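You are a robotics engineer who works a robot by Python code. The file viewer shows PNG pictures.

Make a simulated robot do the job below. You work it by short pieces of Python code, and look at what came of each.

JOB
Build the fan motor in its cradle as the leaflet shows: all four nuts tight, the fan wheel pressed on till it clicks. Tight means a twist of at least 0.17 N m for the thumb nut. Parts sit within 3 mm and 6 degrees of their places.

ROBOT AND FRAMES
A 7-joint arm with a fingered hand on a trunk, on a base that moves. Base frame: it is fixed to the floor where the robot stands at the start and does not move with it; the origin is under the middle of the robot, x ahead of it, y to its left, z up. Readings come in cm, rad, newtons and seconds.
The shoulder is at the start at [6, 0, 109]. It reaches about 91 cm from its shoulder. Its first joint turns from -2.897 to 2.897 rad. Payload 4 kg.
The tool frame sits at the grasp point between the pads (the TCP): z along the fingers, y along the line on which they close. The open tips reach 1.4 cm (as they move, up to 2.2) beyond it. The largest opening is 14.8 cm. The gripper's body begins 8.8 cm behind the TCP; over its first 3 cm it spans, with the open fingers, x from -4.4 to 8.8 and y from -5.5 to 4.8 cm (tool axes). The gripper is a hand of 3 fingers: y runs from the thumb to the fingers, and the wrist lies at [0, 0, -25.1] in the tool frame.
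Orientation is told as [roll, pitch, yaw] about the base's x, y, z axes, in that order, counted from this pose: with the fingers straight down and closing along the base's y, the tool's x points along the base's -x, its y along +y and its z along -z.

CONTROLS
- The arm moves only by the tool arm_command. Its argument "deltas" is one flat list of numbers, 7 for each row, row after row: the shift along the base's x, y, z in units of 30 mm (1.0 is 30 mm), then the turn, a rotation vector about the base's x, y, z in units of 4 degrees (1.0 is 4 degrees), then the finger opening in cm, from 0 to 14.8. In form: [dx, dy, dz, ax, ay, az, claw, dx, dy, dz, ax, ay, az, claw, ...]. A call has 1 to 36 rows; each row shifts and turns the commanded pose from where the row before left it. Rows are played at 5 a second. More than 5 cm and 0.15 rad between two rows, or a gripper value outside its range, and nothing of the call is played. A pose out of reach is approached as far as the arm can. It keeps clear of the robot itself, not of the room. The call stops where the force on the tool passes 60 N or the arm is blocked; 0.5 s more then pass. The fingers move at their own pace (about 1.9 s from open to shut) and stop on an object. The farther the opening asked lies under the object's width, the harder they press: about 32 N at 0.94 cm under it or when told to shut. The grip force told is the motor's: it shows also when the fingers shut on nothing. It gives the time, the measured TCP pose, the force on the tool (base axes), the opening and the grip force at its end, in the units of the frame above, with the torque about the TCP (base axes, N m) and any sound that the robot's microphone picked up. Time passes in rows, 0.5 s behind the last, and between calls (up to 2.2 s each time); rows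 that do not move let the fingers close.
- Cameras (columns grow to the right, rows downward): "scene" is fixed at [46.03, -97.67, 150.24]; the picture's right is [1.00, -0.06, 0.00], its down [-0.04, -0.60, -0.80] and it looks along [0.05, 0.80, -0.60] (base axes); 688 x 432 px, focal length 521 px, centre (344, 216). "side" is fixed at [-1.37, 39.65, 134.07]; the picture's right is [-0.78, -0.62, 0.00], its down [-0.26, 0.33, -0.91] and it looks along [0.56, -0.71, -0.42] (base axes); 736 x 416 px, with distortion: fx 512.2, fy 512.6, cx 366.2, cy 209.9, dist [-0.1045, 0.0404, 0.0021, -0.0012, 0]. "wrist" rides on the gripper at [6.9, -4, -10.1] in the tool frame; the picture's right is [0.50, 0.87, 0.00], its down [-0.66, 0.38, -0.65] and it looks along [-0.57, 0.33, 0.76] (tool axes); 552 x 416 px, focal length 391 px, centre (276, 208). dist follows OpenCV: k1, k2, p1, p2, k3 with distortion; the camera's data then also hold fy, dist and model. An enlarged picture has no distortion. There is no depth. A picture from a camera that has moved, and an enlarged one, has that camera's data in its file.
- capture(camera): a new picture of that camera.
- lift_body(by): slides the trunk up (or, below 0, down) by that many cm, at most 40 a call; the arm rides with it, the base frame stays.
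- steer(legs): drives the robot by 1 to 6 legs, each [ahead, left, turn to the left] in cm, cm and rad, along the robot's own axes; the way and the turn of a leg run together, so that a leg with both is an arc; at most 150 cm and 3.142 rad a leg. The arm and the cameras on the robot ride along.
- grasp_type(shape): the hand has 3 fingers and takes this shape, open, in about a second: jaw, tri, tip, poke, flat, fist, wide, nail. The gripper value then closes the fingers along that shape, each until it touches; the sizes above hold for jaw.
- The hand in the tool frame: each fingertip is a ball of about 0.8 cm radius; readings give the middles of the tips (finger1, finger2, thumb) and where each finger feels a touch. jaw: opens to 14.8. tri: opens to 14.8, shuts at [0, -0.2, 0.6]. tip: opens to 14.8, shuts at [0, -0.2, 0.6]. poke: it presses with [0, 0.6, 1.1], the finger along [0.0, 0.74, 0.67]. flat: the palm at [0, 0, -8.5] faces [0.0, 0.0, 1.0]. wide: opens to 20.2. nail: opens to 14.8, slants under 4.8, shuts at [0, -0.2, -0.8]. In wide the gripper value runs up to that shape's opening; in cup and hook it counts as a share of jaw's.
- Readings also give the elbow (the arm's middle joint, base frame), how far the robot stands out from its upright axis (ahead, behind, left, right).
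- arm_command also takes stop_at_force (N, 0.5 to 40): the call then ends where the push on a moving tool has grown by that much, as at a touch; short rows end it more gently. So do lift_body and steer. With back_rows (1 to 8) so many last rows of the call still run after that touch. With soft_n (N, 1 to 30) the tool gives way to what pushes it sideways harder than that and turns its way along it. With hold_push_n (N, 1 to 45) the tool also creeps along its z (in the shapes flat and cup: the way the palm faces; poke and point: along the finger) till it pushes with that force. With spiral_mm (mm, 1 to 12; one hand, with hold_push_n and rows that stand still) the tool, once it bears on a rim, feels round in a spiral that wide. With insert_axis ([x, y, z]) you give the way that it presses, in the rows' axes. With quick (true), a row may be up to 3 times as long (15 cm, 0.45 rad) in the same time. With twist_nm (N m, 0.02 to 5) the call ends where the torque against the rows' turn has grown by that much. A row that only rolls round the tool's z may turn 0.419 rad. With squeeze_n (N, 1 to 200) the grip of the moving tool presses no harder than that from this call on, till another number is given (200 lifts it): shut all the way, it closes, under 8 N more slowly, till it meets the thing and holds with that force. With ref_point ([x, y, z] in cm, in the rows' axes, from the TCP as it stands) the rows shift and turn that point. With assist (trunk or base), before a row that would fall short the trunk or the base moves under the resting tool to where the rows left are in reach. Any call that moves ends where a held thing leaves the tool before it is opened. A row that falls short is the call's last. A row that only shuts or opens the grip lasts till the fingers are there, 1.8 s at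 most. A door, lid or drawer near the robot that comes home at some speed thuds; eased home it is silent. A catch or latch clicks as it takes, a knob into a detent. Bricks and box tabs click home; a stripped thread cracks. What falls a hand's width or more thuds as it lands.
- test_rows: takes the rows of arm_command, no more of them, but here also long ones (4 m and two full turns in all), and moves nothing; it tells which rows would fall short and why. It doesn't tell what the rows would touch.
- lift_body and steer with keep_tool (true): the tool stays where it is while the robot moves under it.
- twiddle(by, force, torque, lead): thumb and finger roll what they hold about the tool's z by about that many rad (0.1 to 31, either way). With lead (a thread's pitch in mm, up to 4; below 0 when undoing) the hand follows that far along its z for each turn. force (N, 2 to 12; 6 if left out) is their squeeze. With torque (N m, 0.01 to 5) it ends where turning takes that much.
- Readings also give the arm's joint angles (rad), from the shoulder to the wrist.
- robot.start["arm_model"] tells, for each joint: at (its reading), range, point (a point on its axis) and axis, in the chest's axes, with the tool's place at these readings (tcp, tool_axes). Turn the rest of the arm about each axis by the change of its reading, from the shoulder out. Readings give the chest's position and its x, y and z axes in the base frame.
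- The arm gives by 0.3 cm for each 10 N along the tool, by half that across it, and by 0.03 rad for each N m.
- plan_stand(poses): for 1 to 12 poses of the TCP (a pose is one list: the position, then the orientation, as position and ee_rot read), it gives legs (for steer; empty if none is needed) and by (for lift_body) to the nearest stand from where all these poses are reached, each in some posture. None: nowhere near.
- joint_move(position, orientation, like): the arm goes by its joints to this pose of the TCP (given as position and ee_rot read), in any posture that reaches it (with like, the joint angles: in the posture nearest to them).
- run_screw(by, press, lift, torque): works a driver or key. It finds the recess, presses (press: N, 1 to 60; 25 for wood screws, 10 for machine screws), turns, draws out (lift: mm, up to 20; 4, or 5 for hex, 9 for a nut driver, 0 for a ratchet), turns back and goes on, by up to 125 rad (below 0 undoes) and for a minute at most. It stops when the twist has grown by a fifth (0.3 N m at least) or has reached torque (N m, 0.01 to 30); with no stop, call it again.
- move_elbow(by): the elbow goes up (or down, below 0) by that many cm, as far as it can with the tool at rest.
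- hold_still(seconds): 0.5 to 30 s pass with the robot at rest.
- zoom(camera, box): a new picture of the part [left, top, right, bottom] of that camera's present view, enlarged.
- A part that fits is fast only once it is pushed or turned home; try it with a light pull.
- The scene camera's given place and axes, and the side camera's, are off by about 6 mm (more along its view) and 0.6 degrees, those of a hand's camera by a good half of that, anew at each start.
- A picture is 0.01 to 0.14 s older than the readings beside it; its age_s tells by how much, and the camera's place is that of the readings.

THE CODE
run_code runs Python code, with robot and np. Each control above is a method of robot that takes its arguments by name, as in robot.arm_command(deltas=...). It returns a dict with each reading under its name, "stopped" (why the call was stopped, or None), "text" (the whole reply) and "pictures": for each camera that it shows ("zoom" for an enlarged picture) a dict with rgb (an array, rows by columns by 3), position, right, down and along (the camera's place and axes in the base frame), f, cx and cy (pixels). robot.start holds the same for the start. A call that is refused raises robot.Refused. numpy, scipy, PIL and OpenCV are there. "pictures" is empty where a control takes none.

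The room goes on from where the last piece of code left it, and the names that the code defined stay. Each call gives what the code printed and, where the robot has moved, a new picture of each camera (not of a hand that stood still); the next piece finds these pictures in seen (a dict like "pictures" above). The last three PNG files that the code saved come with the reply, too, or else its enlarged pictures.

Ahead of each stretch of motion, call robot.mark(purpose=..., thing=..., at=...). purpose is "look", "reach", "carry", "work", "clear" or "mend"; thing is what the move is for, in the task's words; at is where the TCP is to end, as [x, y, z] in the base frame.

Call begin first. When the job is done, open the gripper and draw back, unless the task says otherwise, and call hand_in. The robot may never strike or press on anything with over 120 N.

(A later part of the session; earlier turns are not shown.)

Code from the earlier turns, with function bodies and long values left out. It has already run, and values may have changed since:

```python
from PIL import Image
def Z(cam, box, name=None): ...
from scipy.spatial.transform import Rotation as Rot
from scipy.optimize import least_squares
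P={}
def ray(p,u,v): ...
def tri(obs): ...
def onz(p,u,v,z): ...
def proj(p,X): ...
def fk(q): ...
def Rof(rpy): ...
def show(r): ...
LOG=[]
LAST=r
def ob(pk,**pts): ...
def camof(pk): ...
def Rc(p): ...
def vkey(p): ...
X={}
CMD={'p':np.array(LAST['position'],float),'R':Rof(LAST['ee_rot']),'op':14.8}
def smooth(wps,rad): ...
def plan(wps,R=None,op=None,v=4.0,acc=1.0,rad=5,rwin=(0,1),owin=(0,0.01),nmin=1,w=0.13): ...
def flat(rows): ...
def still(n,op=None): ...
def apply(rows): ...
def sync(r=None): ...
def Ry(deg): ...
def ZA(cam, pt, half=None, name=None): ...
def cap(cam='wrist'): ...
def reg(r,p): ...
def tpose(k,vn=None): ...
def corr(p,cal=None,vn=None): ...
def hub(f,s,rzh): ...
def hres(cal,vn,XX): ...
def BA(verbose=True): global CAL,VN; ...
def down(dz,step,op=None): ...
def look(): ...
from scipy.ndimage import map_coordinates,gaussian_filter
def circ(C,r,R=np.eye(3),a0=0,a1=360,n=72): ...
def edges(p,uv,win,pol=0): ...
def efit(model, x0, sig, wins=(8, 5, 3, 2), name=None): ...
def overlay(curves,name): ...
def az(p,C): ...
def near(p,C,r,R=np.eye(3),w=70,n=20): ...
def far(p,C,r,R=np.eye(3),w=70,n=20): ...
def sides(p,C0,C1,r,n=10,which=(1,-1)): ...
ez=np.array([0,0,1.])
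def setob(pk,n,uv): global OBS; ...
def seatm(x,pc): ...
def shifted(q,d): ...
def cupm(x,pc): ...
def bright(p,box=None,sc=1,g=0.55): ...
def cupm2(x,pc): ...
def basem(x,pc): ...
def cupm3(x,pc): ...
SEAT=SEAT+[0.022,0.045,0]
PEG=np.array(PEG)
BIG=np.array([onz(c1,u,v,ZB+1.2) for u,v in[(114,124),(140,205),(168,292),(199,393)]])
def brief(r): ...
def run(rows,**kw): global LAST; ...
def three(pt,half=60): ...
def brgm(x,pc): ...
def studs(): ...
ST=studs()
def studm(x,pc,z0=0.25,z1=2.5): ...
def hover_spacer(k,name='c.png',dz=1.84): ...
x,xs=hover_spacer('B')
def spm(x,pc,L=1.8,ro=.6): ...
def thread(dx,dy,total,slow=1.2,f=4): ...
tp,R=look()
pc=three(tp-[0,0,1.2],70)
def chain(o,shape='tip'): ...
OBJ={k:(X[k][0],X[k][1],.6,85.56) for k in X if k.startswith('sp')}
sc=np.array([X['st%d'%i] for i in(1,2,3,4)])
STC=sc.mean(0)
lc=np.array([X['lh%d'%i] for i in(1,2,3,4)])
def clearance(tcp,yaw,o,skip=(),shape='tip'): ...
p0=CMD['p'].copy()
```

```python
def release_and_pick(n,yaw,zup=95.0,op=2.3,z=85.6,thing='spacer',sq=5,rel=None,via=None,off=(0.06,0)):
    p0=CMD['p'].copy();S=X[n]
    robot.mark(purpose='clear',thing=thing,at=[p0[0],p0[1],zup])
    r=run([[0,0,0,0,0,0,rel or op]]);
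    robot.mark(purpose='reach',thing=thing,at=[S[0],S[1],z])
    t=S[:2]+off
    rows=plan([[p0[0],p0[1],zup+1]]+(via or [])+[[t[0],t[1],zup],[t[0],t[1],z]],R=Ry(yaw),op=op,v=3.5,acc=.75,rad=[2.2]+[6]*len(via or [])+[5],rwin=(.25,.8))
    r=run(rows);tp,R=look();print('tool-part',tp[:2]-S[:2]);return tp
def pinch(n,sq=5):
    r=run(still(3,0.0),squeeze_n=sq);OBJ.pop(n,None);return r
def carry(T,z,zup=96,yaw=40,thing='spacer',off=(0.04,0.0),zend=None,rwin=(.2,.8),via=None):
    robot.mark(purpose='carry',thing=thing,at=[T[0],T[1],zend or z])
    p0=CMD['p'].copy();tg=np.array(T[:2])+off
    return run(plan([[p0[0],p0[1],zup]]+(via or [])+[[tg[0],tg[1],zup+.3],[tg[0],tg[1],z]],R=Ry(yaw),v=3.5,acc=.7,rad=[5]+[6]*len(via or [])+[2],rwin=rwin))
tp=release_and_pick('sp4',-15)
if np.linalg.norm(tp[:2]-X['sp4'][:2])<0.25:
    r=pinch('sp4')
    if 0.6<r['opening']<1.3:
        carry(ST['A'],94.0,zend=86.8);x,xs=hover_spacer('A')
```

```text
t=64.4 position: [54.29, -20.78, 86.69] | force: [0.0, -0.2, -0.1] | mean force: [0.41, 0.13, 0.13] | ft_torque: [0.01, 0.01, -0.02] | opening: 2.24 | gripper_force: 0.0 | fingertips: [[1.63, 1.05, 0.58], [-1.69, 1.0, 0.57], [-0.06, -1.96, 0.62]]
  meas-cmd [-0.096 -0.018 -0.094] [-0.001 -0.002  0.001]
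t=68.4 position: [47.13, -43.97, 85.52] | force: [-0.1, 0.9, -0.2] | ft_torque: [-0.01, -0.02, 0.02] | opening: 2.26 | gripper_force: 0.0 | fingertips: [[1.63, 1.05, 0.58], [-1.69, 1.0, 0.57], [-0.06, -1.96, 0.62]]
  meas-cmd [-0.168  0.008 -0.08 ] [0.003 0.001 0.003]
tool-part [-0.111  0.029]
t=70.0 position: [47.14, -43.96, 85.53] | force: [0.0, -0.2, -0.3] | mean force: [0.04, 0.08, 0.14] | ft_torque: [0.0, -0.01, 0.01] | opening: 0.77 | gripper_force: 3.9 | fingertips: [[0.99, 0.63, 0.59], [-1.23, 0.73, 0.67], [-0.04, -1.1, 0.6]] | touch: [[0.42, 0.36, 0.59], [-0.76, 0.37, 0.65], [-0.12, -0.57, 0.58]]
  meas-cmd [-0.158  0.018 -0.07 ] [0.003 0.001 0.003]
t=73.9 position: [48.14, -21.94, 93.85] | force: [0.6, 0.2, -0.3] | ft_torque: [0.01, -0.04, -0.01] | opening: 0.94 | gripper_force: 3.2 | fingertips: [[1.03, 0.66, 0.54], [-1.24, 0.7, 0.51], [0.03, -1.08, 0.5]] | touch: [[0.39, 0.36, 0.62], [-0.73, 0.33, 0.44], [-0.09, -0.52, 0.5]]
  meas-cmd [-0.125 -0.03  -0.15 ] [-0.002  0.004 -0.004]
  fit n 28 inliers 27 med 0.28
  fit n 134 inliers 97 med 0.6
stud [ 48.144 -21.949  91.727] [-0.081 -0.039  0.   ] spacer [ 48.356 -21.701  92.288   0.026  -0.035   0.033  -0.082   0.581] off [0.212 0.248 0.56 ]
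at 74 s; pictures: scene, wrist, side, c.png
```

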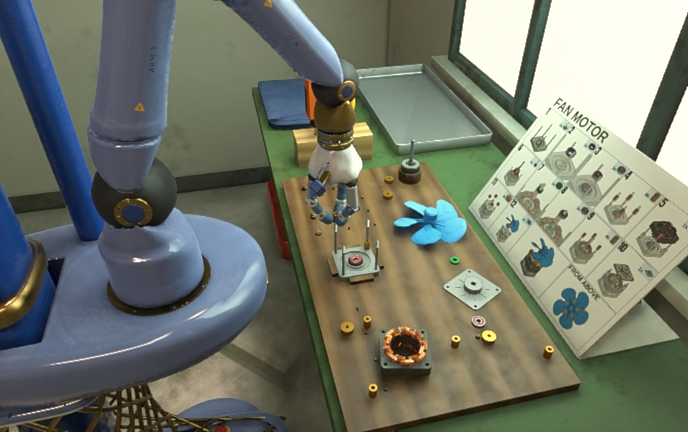

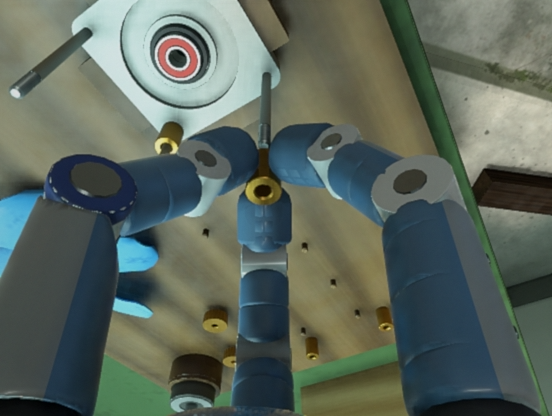

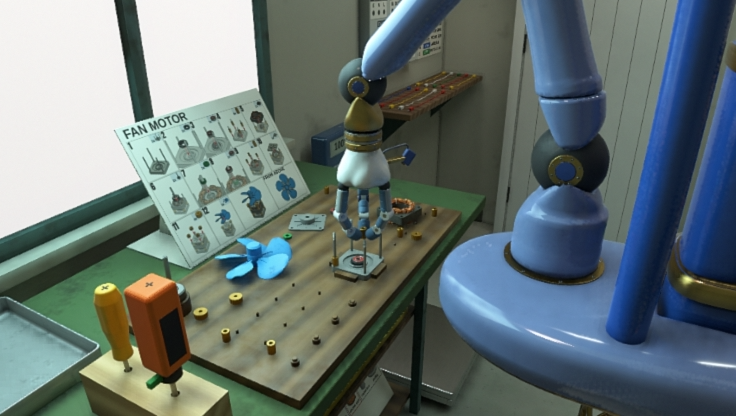

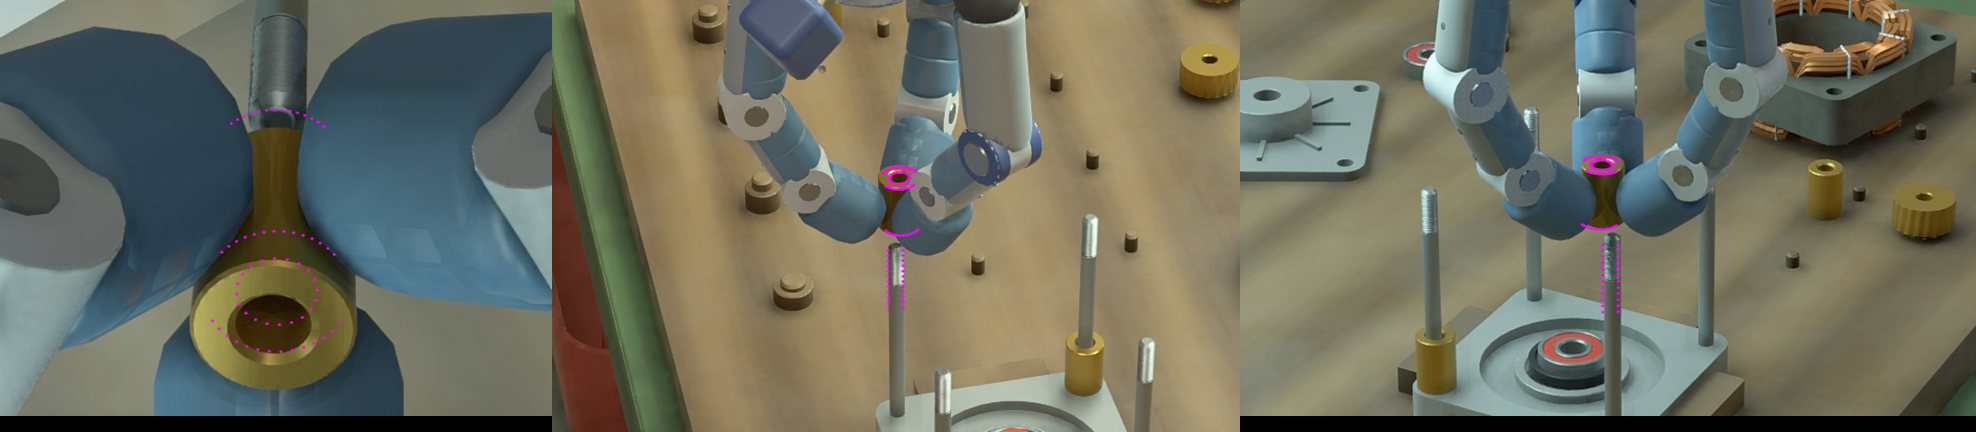

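```python
def efit(model,x0,sig,wins=(8,5,3,2),name=None,starts=None,quiet=False):
    x0=np.array(x0,float);sig=np.array(sig,float)
    for p,_ in model(x0): p.setdefault('_c',{})
    best=None
    for st in (starts if starts is not None else [np.zeros(len(x0))]):
        x=x0+np.r_[st,np.zeros(len(x0)-len(st))]
        for win in wins:
            E=[edges(p,proj(p,c),win) for p,c in model(x)]
            def res(x):
                return np.concatenate([((proj(p,c)-e)*n).sum(1)[ok] for (p,c),(e,n,ok) in zip(model(x),E)]+[(x-x0)/sig])
            s=least_squares(res,x,loss='cauchy',f_scale=max(0.7,win/4),x_scale=np.minimum(sig,0.1),max_nfev=15);x=s.x
        e=s.fun[:-len(x)];score=np.exp(-e**2/1.0).sum()-0.5*(s.fun[-len(x):]**2).sum()
        if best is None or score>best[0]: best=(score,x,e)
    score,x,e=best
    if not quiet: print('  fit n',len(e),'of',sum(len(c) for _,c in model(x)),'inliers',(abs(e)<1).sum(),'med',np.round(np.median(abs(e)),2))
    if name: overlay(model(x),name)
    return x
def tipcentre(r):
    t=np.array(r['fingertips'])[:,:2];A=2*(t[1:]-t[0]);b=(t[1:]**2).sum(1)-(t[0]**2).sum();return np.linalg.solve(A,b)
def hover_spacer(k,name='c.png',dz=1.78):
    tp,R=look();pc=three(tp-[0,0,1.2],60)
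    xs=efit(lambda x:studm(x,pc[1:],1.3,3.0),ST[k],[.1,.1,.001],wins=(3,2))
    c=R@np.r_[tipcentre(LAST),0];d=-R@np.array([.866,-.5,0])
    x=efit(lambda x:spm(x,pc),list(tp+c-[0,0,dz])+[0,0,0,0,0],[.3]*3+[.1]*2+[.05]*3,wins=(12,8,5,3,2),starts=[d*a+[0,0,b] for a in(-.12,0,.12) for b in(-.1,.1)])
    overlay(spm(x,pc)+studm(xs,pc[1:]),name)
    print('stud',xs,xs-ST[k],'spacer',x,'off',x[:3]-xs,'tipc',c);return x,xs
x,xs=hover_spacer('A')
```

```text
fit n 37 of 48 inliers 35 med 0.26
  fit n 139 of 186 inliers 102 med 0.49
stud [ 48.152 -21.734  91.727] [-0.073  0.176  0.   ] spacer [ 48.356 -21.759  92.285  -0.002  -0.03    0.072  -0.014   0.115] off [ 0.204 -0.025  0.557] tipc [-0.015  0.196 -0.001]
at 74 s; pictures: c.png
```

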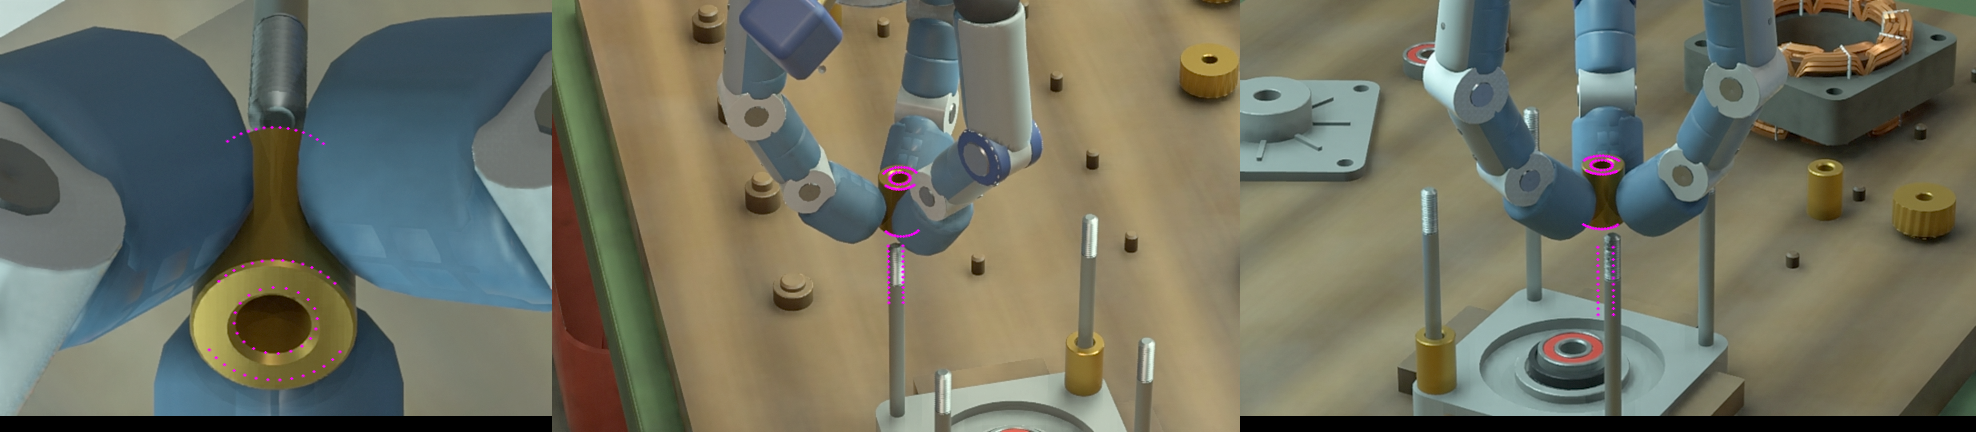

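```python
BP=np.array([SEAT[0],SEAT[1],10.35]);ZP=84.945;ZT=91.75;PITCH=3.103
def studxy(b):
    a=np.radians(b[2]);e1=np.array([np.cos(a),np.sin(a)]);e2=np.array([-e1[1],e1[0]])
    return {k:np.array(b[:2])+PITCH*(i*e1+j*e2) for k,(i,j) in dict(A=(-1,1),B=(1,1),C=(1,-1),D=(-1,-1)).items()}
def basefull(b,pc,zlo=87,recess=True,rs=.225):
    o=[]
    for q in pc:
        if recess: o+=[(q,circ([b[0],b[1],ZP],2.892,n=48)),near(q,[b[0],b[1],ZP-.11],1.763,w=70),far(q,[b[0],b[1],ZP-.4],2.892)]
        for s in studxy(b).values():
            o+=sides(q,np.r_[s,zlo],np.r_[s,ZT-1.4],rs,8)+sides(q,np.r_[s,ZT-1.1],np.r_[s,ZT-.3],rs,6)
    return o
def fitbase(name=None,**kw):
    global BP
    pc=[corr(ZA(c,[SEAT[0],SEAT[1],88.3],None if c=='scene' else 66)) for c in('scene','side')]
    for q in pc:q['_c']={}
    BP=efit(lambda b:basefull(b,pc,**kw),BP,[.1,.1,1.5],wins=(4,3,2),name=name,starts=[[0,0,0],[.06,0,0],[-.06,0,0],[0,.06,0],[0,-.06,0]]);print('base',BP);return BP
def spm(x,pc,L=1.8,ro=.6):
    Rr=Rot.from_rotvec([x[3],x[4],0]).as_matrix();C=np.array(x[:3]);n=Rr[:,2];o=[]
    for i,q in enumerate(pc):
        if i==0:
            q=shifted(q,x[5:8]);o+=[(q,circ(C+L*n,.55,Rr,n=30)),near(q,C+(L-.05)*n,.6,Rr,80,14),far(q,C+L*n,.33,Rr,90,12),far(q,C+(L-.06)*n,.27,Rr,90,12),near(q,C+L*n,.325,Rr,60,10),near(q,C+.05*n,ro,Rr,20,8)]
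        else: o+=[near(q,C+(L-.02)*n,.57,Rr,70,12),far(q,C+L*n,.56,Rr,80,12),(q,circ(C+(L-.02)*n,.30,Rr,n=16)),near(q,C+.05*n,ro,Rr,40,10)]
    return o
def hover_spacer(k,name='c.png',dz=1.78,**kw):
    tp,R=look();pc=three(tp-[0,0,1.2],60);fitbase('b.png',**kw);s=np.r_[studxy(BP)[k],ZT]
    c=R@np.r_[tipcentre(LAST),0];d=-R@np.array([.866,-.5,0])
    def m(x): return spm(x,pc)+sides(shifted(pc[0],x[5:8]),s-.3*ez,s-1.1*ez,.225,8)
    x=efit(m,list(tp+c-[0,0,dz])+[0,0,0,0,0],[.3]*3+[.1]*2+[.06]*3,wins=(10,6,4,2),starts=[d*a+[0,0,b] for a in(-.12,0,.12) for b in(-.08,0,.08)],name=name)
    print('spacer',x,'off',x[:3]-s,'tipc',c);return x,s
x,xs=hover_spacer('A')
```

```text
fit n 371 of 400 inliers 356 med 0.23
base [ 51.754 -24.536  10.405]
  fit n 169 of 202 inliers 133 med 0.46
spacer [ 48.25  -21.74   92.322  -0.009   0.006   0.105   0.235  -0.253] off [0.108 0.304 0.572] tipc [-0.015  0.196 -0.001]
at 74 s; pictures: b.png, c.png
```

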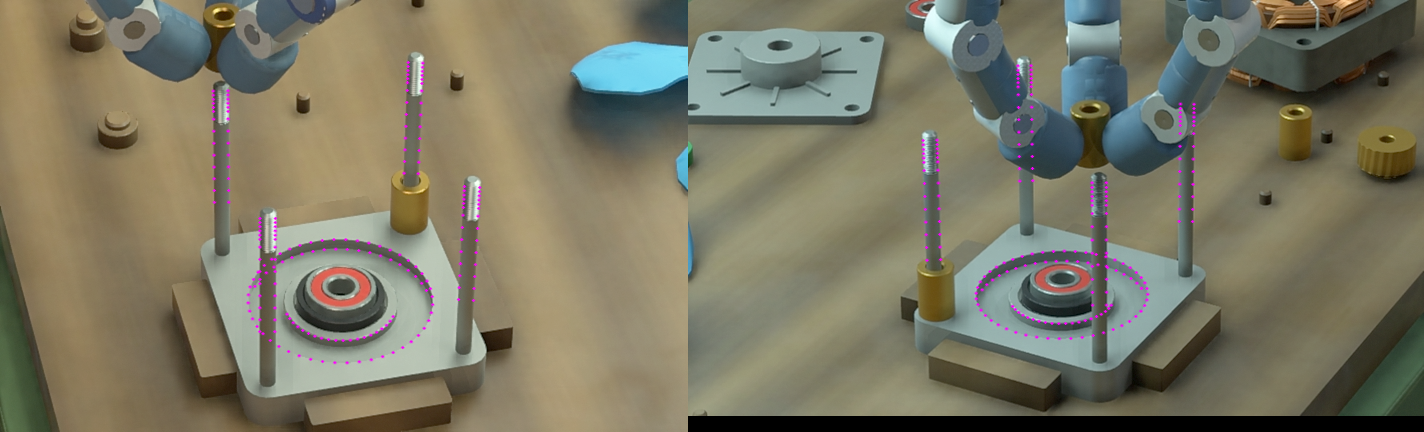

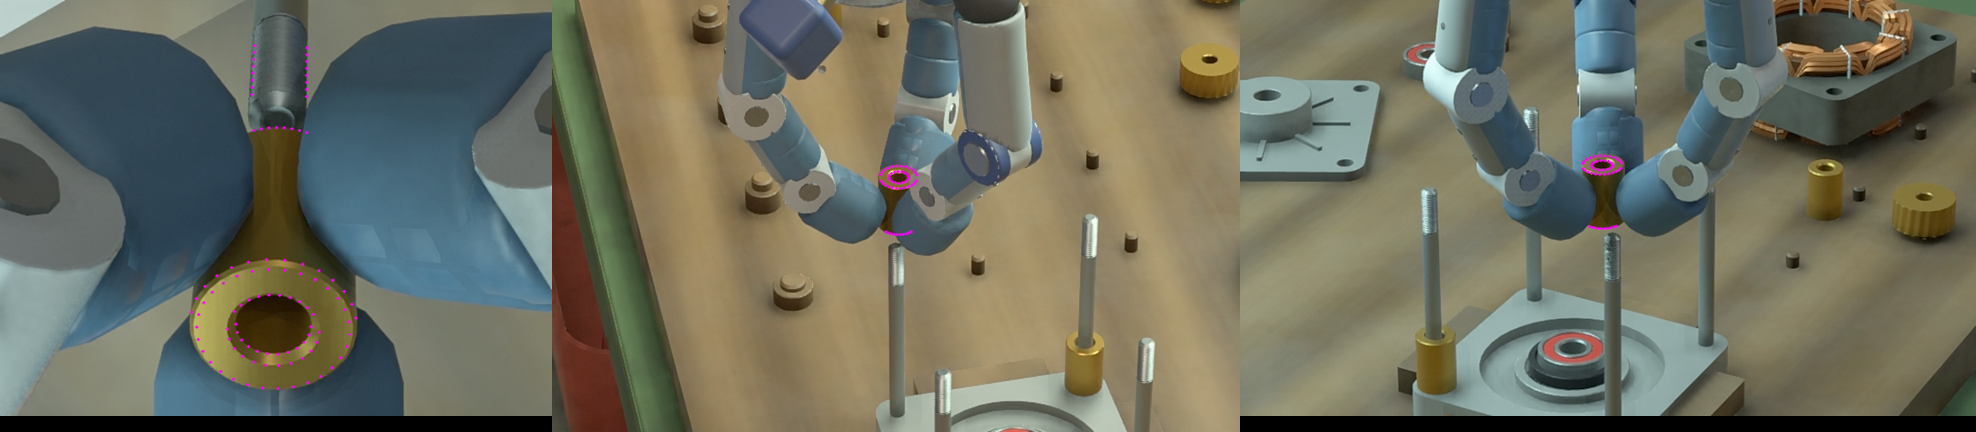

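```python
def thread(dx,dy,total,slow=1.2,f=4):
    return run([[dx/3,dy/3,-0.05/3,0,0,0,CMD['op']]]+down(0.15,0.15)+down(slow-0.2,0.2)+down(total-slow-0.4,0.48)+down(0.4,0.2),stop_at_force=f)
r=thread(-0.08,-0.28,x[2]-ZP-0.1)
```

```text
t=78.5 position: [48.03, -22.11, 86.72] | force: [0.1, -0.2, -0.1] | ft_torque: [-0.03, -0.01, -0.01] | opening: 0.92 | gripper_force: 5.0 | fingertips: [[0.98, 0.5, 0.5], [-1.22, 0.59, 0.51], [0.03, -1.08, 0.5]] | touch: [[0.41, 0.33, 0.46], [-0.69, 0.26, 0.49], [-0.12, -0.58, 0.47]]
  meas-cmd [-0.155  0.08  -0.003] [-0.002  0.004 -0.004]
at 78 s; pictures: scene, wrist, side
```

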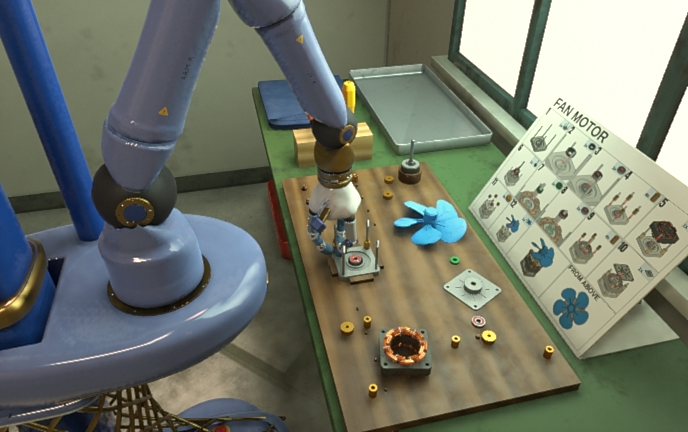

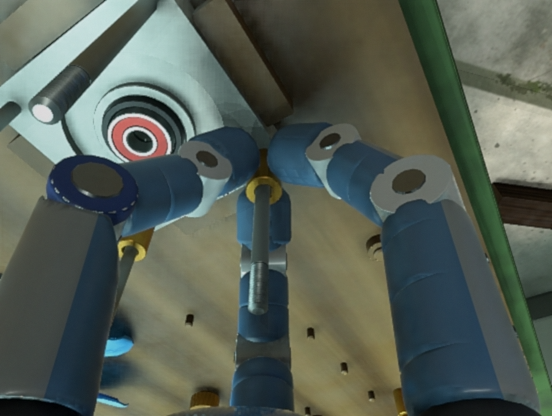

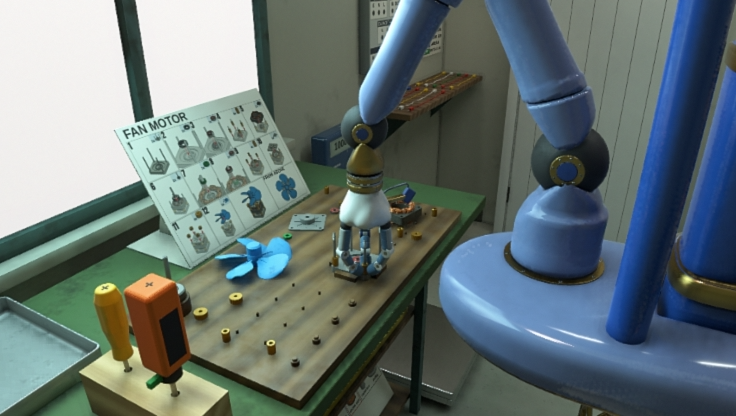

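```python
for n in('sp7','sp8'):
    print(n,[(y,clearance([*X[n][:2],85.6],y,2.3,(n,))) for y in range(0,61,10)])
def inhand(ztop,model_r=(.55,.33)):
    # top face of the held part in the tool frame, from the wrist picture
    tp,R=look();q=corr(ZA('wrist',tp,60));q['_c']={}
    c=tp+R@np.r_[tipcentre(LAST),0];d=-R@np.array([.866,-.5,0])
    x=efit(lambda x:[(q,circ([x[0],x[1],ztop],model_r[0],n=36)),far(q,[x[0],x[1],ztop],model_r[1],w=90,n=14),near(q,[x[0],x[1],ztop],model_r[1],w=60,n=10)],c[:2],[.3,.3],wins=(10,6,3,2),starts=[d[:2]*a for a in(-.2,-.1,0,.1,.2)])
    h=R.T@(np.r_[x,ztop]-tp);print('in hand',h,'tips',tipcentre(LAST));return h
def spacer_cycle(n,yaw,k,zup=95.0,**kw):
    tp=release_and_pick(n,yaw,zup=zup,off=(0.12,0))
    assert np.linalg.norm(tp[:2]-X[n][:2])<0.3
    r=pinch(n);assert 0.6<r['opening']<1.3
    h=inhand(85.56);T=np.r_[studxy(BP)[k],ZT]
    carry(T,94.0,zup=zup+1,zend=86.8,off=np.array([0.06,0.0])-(Ry(40)@h)[:2]);return hover_spacer(k,**kw)
if clearance([*X['sp7'][:2],85.6],40,2.3,('sp7',))[0]>0.4: x,xs=spacer_cycle('sp7',40,'C')
```

```text
sp7 [(0, (0.79, 'stator10.00')), (10, (0.39, 'stator10.00')), (20, (0.22, 'stator10.00')), (30, (0.21, 'stator10.12')), (40, (0.29, 'stator10.25')), (50, (0.48, 'stator10.25')), (60, (0.72, 'stator10.38'))]
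sp8 [(0, (3.95, 'nut4')), (10, (3.91, 'nut4')), (20, (4.03, 'nut4')), (30, (4.29, 'nut4')), (40, (4.66, 'nut4')), (50, (5.13, 'nut4')), (60, (5.66, 'nut4'))]
at 78 s; pictures: none, as the robot has not moved
```

```python
x,xs=spacer_cycle('sp7',54,'C')
```

```text
t=79.7 position: [48.03, -22.11, 86.74] | force: [-0.9, 0.5, -0.3] | mean force: [-0.03, -0.12, -0.1] | ft_torque: [0.02, 0.0, -0.01] | opening: 2.31 | gripper_force: 0.0 | fingertips: [[1.54, 0.92, 0.55], [-1.76, 1.07, 0.59], [0.01, -1.91, 0.59]]
  meas-cmd [-0.155  0.08   0.017] [-0.002  0.004 -0.004]
t=83.6 position: [66.15, -44.24, 85.44] | force: [0.4, 0.2, -0.9] | ft_torque: [0.04, -0.02, 0.01] | opening: 2.35 | gripper_force: 0.1 | fingertips: [[1.5, 1.03, 0.65], [-1.76, 1.07, 0.59], [0.01, -1.91, 0.59]]
  meas-cmd [-0.241  0.072 -0.16 ] [ 0.002  0.006 -0.002]
tool-part [-0.108  0.107]
t=85.2 position: [66.13, -44.24, 85.47] | force: [1.2, 0.3, -0.4] | mean force: [0.17, -0.12, 0.31] | ft_torque: [-0.01, 0.01, -0.03] | opening: 0.83 | gripper_force: 5.1 | fingertips: [[1.07, 0.6, 0.5], [-1.03, 0.44, 0.58], [-0.02, -1.19, 0.55]] | touch: [[0.58, 0.27, 0.57], [-0.39, 0.39, 0.58], [0.12, -0.54, 0.58]]
  meas-cmd [-0.261  0.072 -0.13 ] [ 0.002  0.006 -0.002]
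  fit n 31 of 60 inliers 20 med 0.56
in hand [-0.106  0.095  0.013] tips [ 0.061 -0.012]
t=88.3 position: [55.28, -27.28, 93.83] | force: [0.0, -0.3, -0.6] | ft_torque: [-0.01, -0.02, 0.02] | opening: 0.82 | gripper_force: 5.3 | fingertips: [[1.07, 0.6, 0.5], [-1.02, 0.59, 0.59], [-0.02, -1.19, 0.55]] | touch: [[0.6, 0.26, 0.59], [-0.44, 0.35, 0.61], [0.09, -0.5, 0.69]]
  meas-cmd [-0.126 -0.112 -0.17 ] [-0.001  0.002 -0.001]
  fit n 378 of 400 inliers 362 med 0.25
base [ 51.759 -24.468  10.809]
  fit n 149 of 202 inliers 107 med 0.66
spacer [ 55.11  -27.278  92.102  -0.005   0.041   0.004   0.073  -0.007] off [-0.279 -0.345  0.352] tipc [-0.026 -0.012  0.   ]
at 88 s; pictures: scene, wrist, side, b.png, c.png
```

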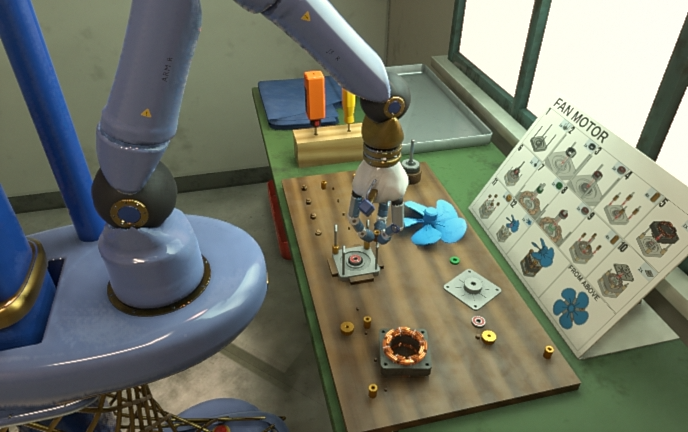

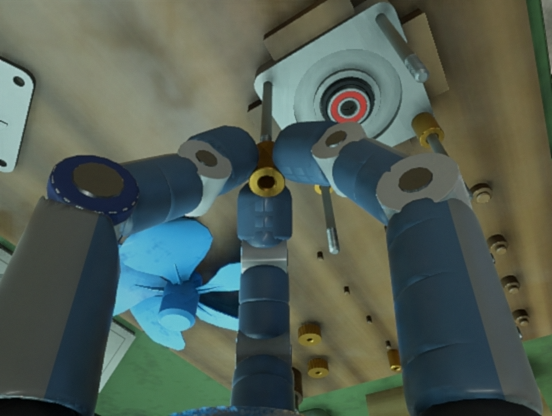

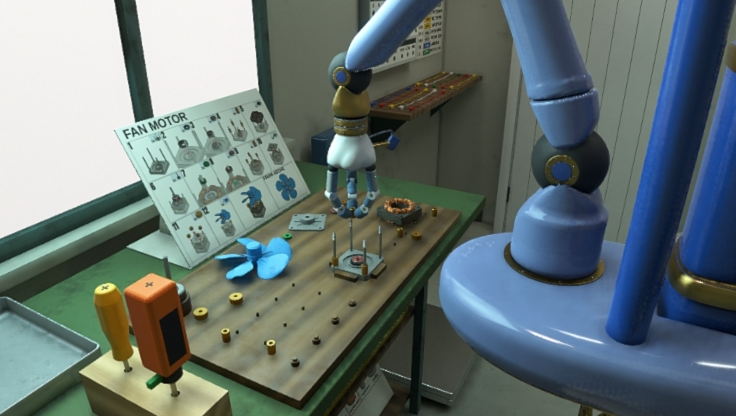

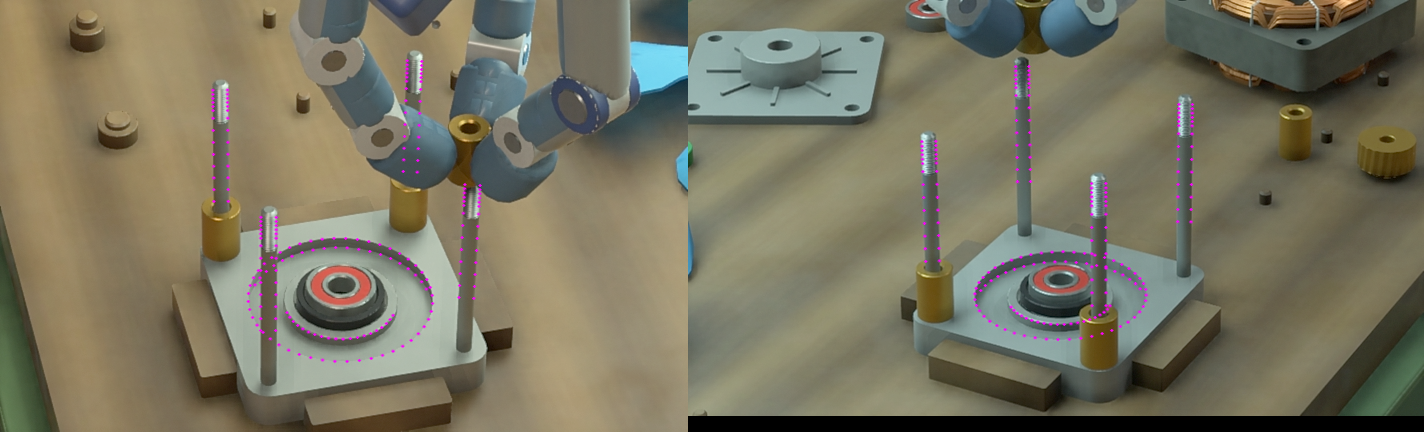

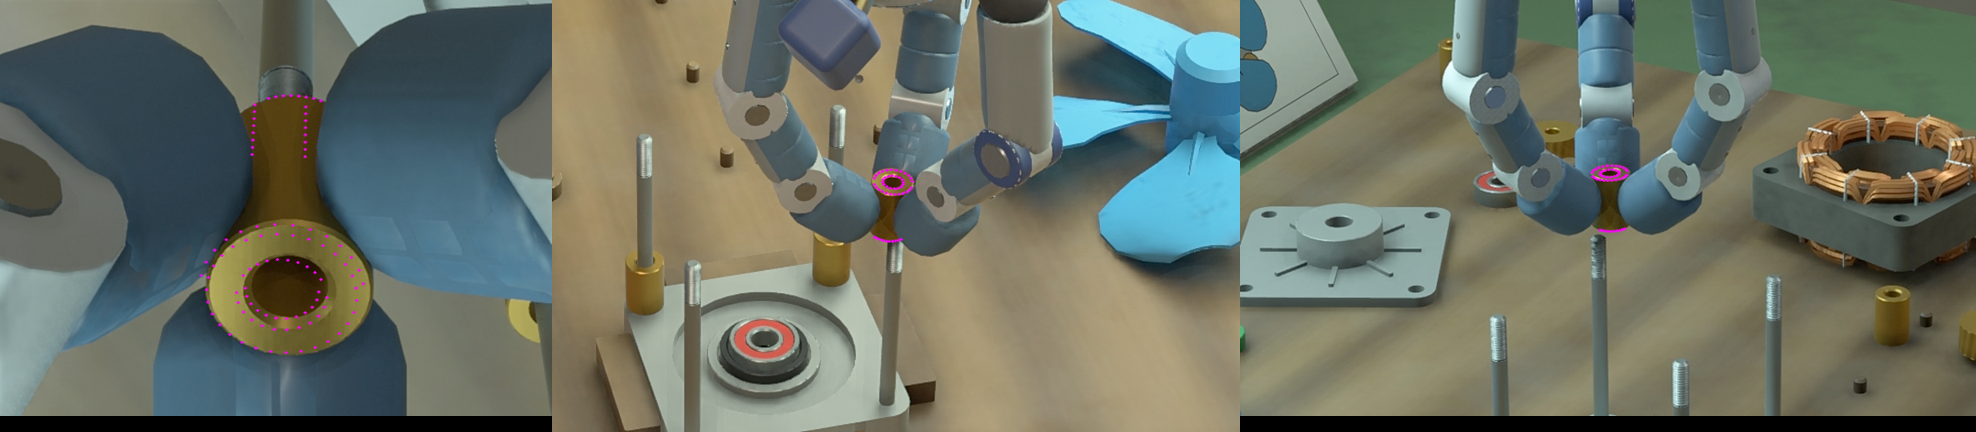

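```python
r=thread(0.19,0.32,x[2]-ZP-0.1)
def gscore(curves,sm=2.0):
    s=0
    for p,c in curves:
        key='n%.1f'%sm
        if key not in p['_c']:
            im=np.sqrt(p['rgb'].astype(float)+4);p['_c'][key]=[(gaussian_filter(im[...,k],sm,order=(0,1)),gaussian_filter(im[...,k],sm,order=(1,0))) for k in range(3)]
        uv=proj(p,c);t=np.gradient(uv,axis=0);t/=np.linalg.norm(t,axis=1)[:,None]+1e-9;co=[uv[:,1]-.5,uv[:,0]-.5]
        g=np.sqrt(sum((map_coordinates(gx,co,order=1)*t[:,1]-map_coordinates(gy,co,order=1)*t[:,0])**2 for gx,gy in p['_c'][key]))
        s+=np.sqrt(g).sum()
    return s
def coarse(model,x0,dirs,rng=0.35,step=0.025,sm=2.0):
    x0=np.array(x0,float);g=np.arange(-rng,rng+1e-6,step);best=(-1,None)
    for a in g:
        for b in g:
            x=x0+a*np.array(dirs[0])+b*np.array(dirs[1]);s=gscore(model(x),sm)
            if s>best[0]: best=(s,x)
    return best[1]
def topface(q,C,kind='sp'):
    C=np.array(C)
    if kind=='sp': return [(q,circ(C,.555,n=30)),near(q,C-.05*ez,.605,w=80,n=14),far(q,C,.33,w=90,n=12),far(q,C-.06*ez,.27,w=90,n=12),near(q,C,.325,w=60,n=10)]
def inhand(ztop,kind='sp',name=None):
    tp,R=look();q=corr(ZA('wrist',tp,60));q['_c']={}
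    c=tp+R@np.r_[tipcentre(LAST),0];m=lambda x:topface(q,[x[0],x[1],ztop],kind)
    x=coarse(m,c[:2],[[1,0],[0,1]],.3,.03);x=efit(m,x,[.1,.1],wins=(4,2),name=name)
    h=R.T@(np.r_[x,ztop]-tp);print('in hand',h,'tips',tipcentre(LAST));return h
def hover_spacer(k,name='c.png',dz=1.78,**kw):
    tp,R=look();pc=three(tp-[0,0,1.2],60);fitbase(None,**kw);s=np.r_[studxy(BP)[k],ZT]
    c=tp+R@np.r_[tipcentre(LAST),0];zt=tp[2]+1.8-dz
    tw=coarse(lambda x:topface(pc[0],[x[0],x[1],zt]),c[:2],[[1,0],[0,1]],.3,.03)
    def mf(x): return [cc for cc in spm(np.r_[x,0,0,0,0,0],pc) if cc[0] is pc[1] or cc[0] is pc[2]]
    xf=efit(mf,np.r_[tw,zt-1.8],[.2]*3,wins=(5,3,2),starts=[[a,b,0] for a in(-.1,0,.1) for b in(-.1,0,.1)])
    sh=xf+[0,0,1.8]-np.r_[tw,zt]
    def m(x): return spm(x,pc)+sides(shifted(pc[0],x[5:8]),s-.9*ez,s-2.0*ez,.225,8)
    x=efit(m,np.r_[xf,0,0,sh],[.1]*3+[.04]*2+[.1]*3,wins=(5,3,2),name=name)
    print('fixed only',xf-s,'spacer',x,'off',x[:3]-s);return x,s
```

```text
t=92.6 position: [55.53, -26.64, 86.97] | force: [1.0, -0.9, 0.8] | ft_torque: [0.0, 0.05, -0.01] | opening: 0.82 | gripper_force: 5.2 | fingertips: [[1.12, 0.65, 0.57], [-0.99, 0.54, 0.61], [-0.02, -1.19, 0.55]] | touch: [[0.63, 0.33, 0.46], [-0.37, 0.36, 0.63], [0.13, -0.48, 0.67]]
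  meas-cmd [-0.066  0.208  0.027] [-0.001  0.002 -0.001]
at 93 s; pictures: scene, wrist, side
```

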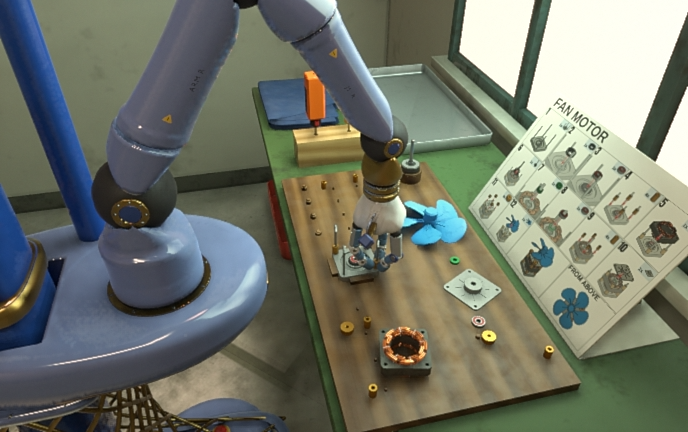

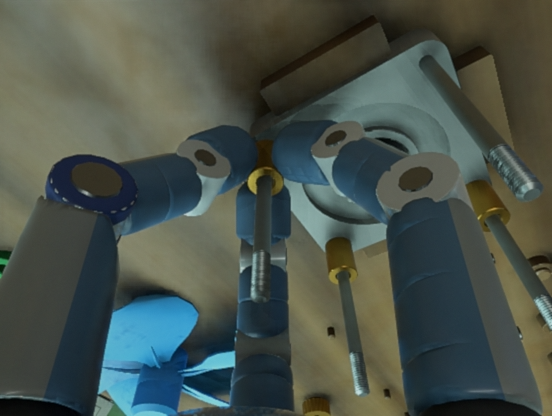

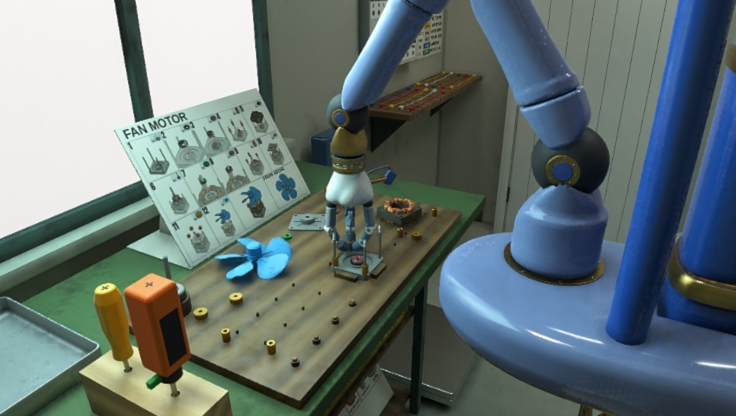

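```python
Sc=corr(robot.start['pictures']['scene']);print(onz(Sc,578,358,82.2),onz(Sc,468,208,82.2))
x,xs=spacer_cycle('sp8',40,'D')
```

```text
[ 86.05  -46.521  82.2  ] [78.426 -5.075 82.2  ]
t=93.8 position: [55.51, -26.61, 86.98] | force: [0.0, -0.3, 0.2] | mean force: [0.34, -0.46, 0.29] | ft_torque: [0.01, 0.0, -0.04] | opening: 2.17 | gripper_force: 0.0 | fingertips: [[1.64, 0.87, 0.49], [-1.78, 0.86, 0.63], [0.02, -1.86, 0.56]]
  meas-cmd [-0.086  0.238  0.037] [-0.001  0.001 -0.001]
t=97.9 position: [80.42, -47.07, 85.49] | force: [0.2, -0.7, 0.5] | ft_torque: [0.02, 0.0, 0.02] | opening: 2.19 | gripper_force: 0.1 | fingertips: [[1.64, 0.87, 0.49], [-1.67, 0.97, 0.67], [0.02, -1.86, 0.56]]
  meas-cmd [-0.049  0.031 -0.11 ] [-0.001  0.002 -0.001]
tool-part [0.086 0.082]
t=99.3 position: [80.41, -47.06, 85.51] | force: [-0.3, -0.5, -0.4] | mean force: [-0.01, 0.07, 0.24] | ft_torque: [0.0, 0.02, 0.0] | opening: 0.83 | gripper_force: 5.0 | fingertips: [[1.01, 0.58, 0.48], [-0.98, 0.59, 0.67], [0.01, -1.2, 0.61]] | touch: [[0.59, 0.29, 0.58], [-0.38, 0.27, 0.61], [0.12, -0.59, 0.65]]
  meas-cmd [-0.059  0.041 -0.09 ] [-0.001  0.001 -0.001]
  fit n 53 of 78 inliers 28 med 0.96
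in hand [0.161 0.01  0.035] tips [ 0.012 -0.03 ]
t=103.4 position: [49.3, -27.9, 93.91] | force: [0.1, -0.2, -0.1] | ft_torque: [0.0, -0.02, 0.02] | opening: 0.89 | gripper_force: 3.6 | fingertips: [[1.06, 0.56, 0.54], [-1.0, 0.59, 0.57], [0.01, -1.2, 0.61]] | touch: [[0.6, 0.33, 0.46], [-0.42, 0.27, 0.59], [0.19, -0.6, 0.55]]
  meas-cmd [-0.182  0.102 -0.09 ] [-0.001  0.002 -0.001]
  fit n 374 of 400 inliers 364 med 0.26
base [ 51.795 -24.48   11.539]
  fit n 93 of 100 inliers 71 med 0.52
  fit n 166 of 202 inliers 130 med 0.47
fixed only [-0.011  0.162  0.448] spacer [ 49.313 -27.933  92.205   0.028   0.015   0.155   0.176  -0.182] off [-0.062  0.208  0.455]
at 103 s; pictures: scene, wrist, side, c.png
```

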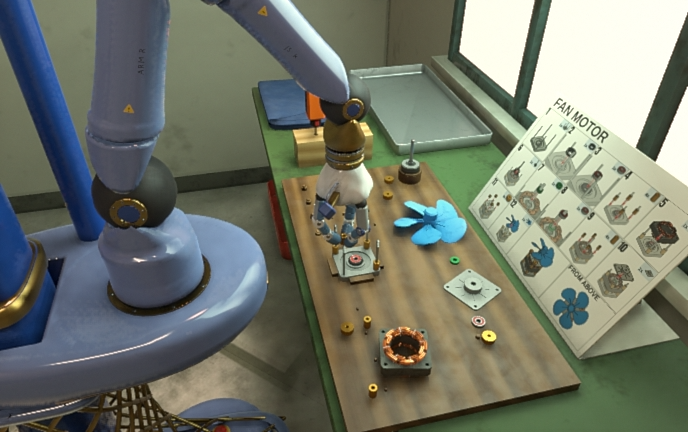

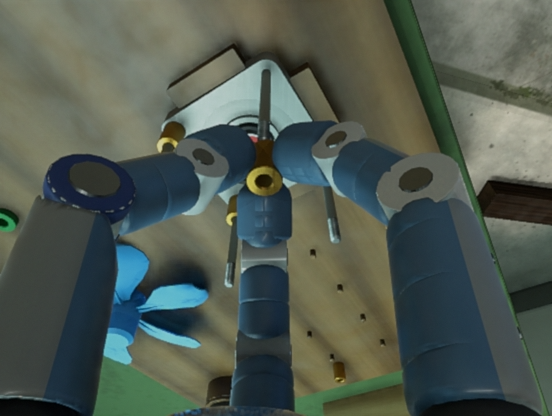

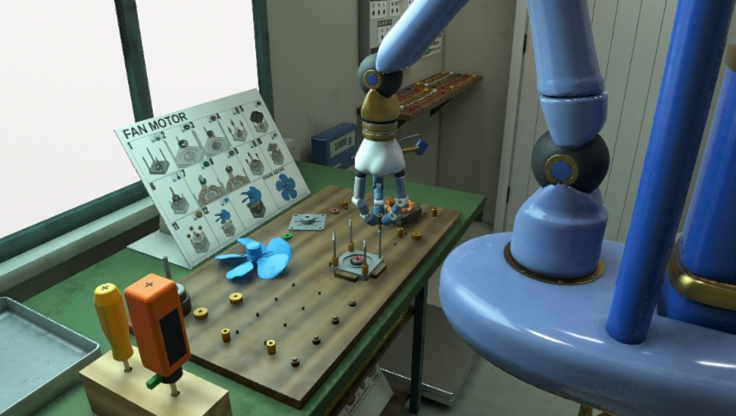

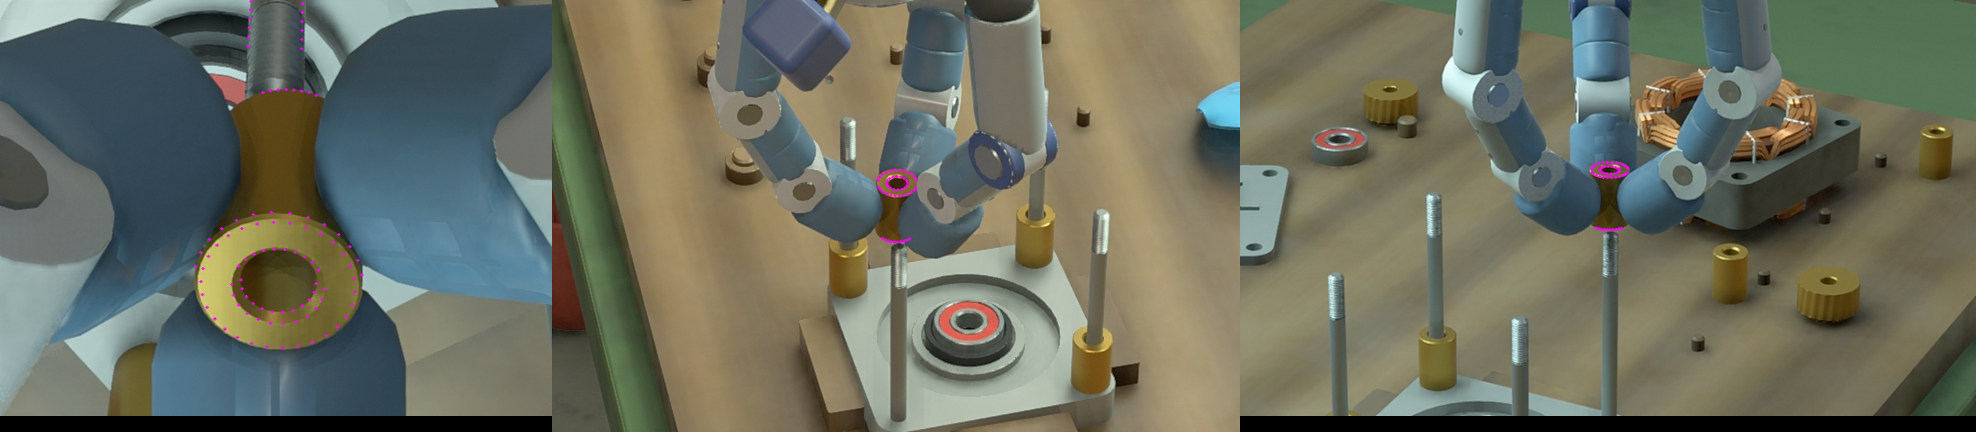

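```python
r=thread(0.04,-0.14,x[2]-ZP-0.1)
pc=[corr(P['s4']),corr(P['d2']),corr(P['wAa'])]
for q in pc:q['_c']={}
def rsq(C,th,h,rc,R=np.eye(3),n=8,z=0):
    # rounded square outline as 4 straight sides and 4 corners
    a=np.radians(th);out=[]
    for k in range(4):
        b=a+k*np.pi/2;e1=np.array([np.cos(b),np.sin(b),0]);e2=np.array([-e1[1],e1[0],0])
        out.append(np.array(C)+(R@(e1*h+e2*np.linspace(-(h-rc),h-rc,n)[:,None]+z*ez).T).T)
    return out
def holes(C,th,R=np.eye(3),z=0):
    return [np.array(C)+R@np.r_[v,z] for v in studxy([0,0,th]).values()]
def statm(x,pc):
    o=[]
    for q in pc:
        a=np.radians(az(q,x[:3]))
        for k,(s,sb) in enumerate(zip(rsq(x[:3],x[3],x[4],.7),rsq(x[:3],x[3],x[4],.7,z=-x[5]))):
            if np.cos(np.radians(x[3])+k*np.pi/2-a)>0.2: o+=[(q,s),(q,sb)]
        o+=[(q,circ(h,x[6],n=14)) for h in holes(x[:3],x[3])]
    return o
xst=efit(lambda x:statm(x,pc),list(STC)+[-3.7,3.8,1.8,.3],[.2,.2,.2,2,.2,.3,.1],wins=(6,4,2),name='c.png');print(xst)
```

```text
t=108.0 position: [49.36, -28.06, 86.83] | force: [0.5, -0.3, 0.2] | ft_torque: [-0.01, 0.02, 0.0] | opening: 0.89 | gripper_force: 3.4 | fingertips: [[1.06, 0.56, 0.54], [-1.0, 0.59, 0.57], [0.01, -1.2, 0.61]] | touch: [[0.57, 0.3, 0.54], [-0.41, 0.45, 0.55], [0.14, -0.57, 0.56]]
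  meas-cmd [-0.162  0.082 -0.01 ] [-0.001  0.001 -0.001]
  fit n 235 of 248 inliers 230 med 0.27
[ 57.715 -46.422  86.456  -3.521   3.806   1.797   0.275]
at 108 s; pictures: scene, wrist, side, c.png
```

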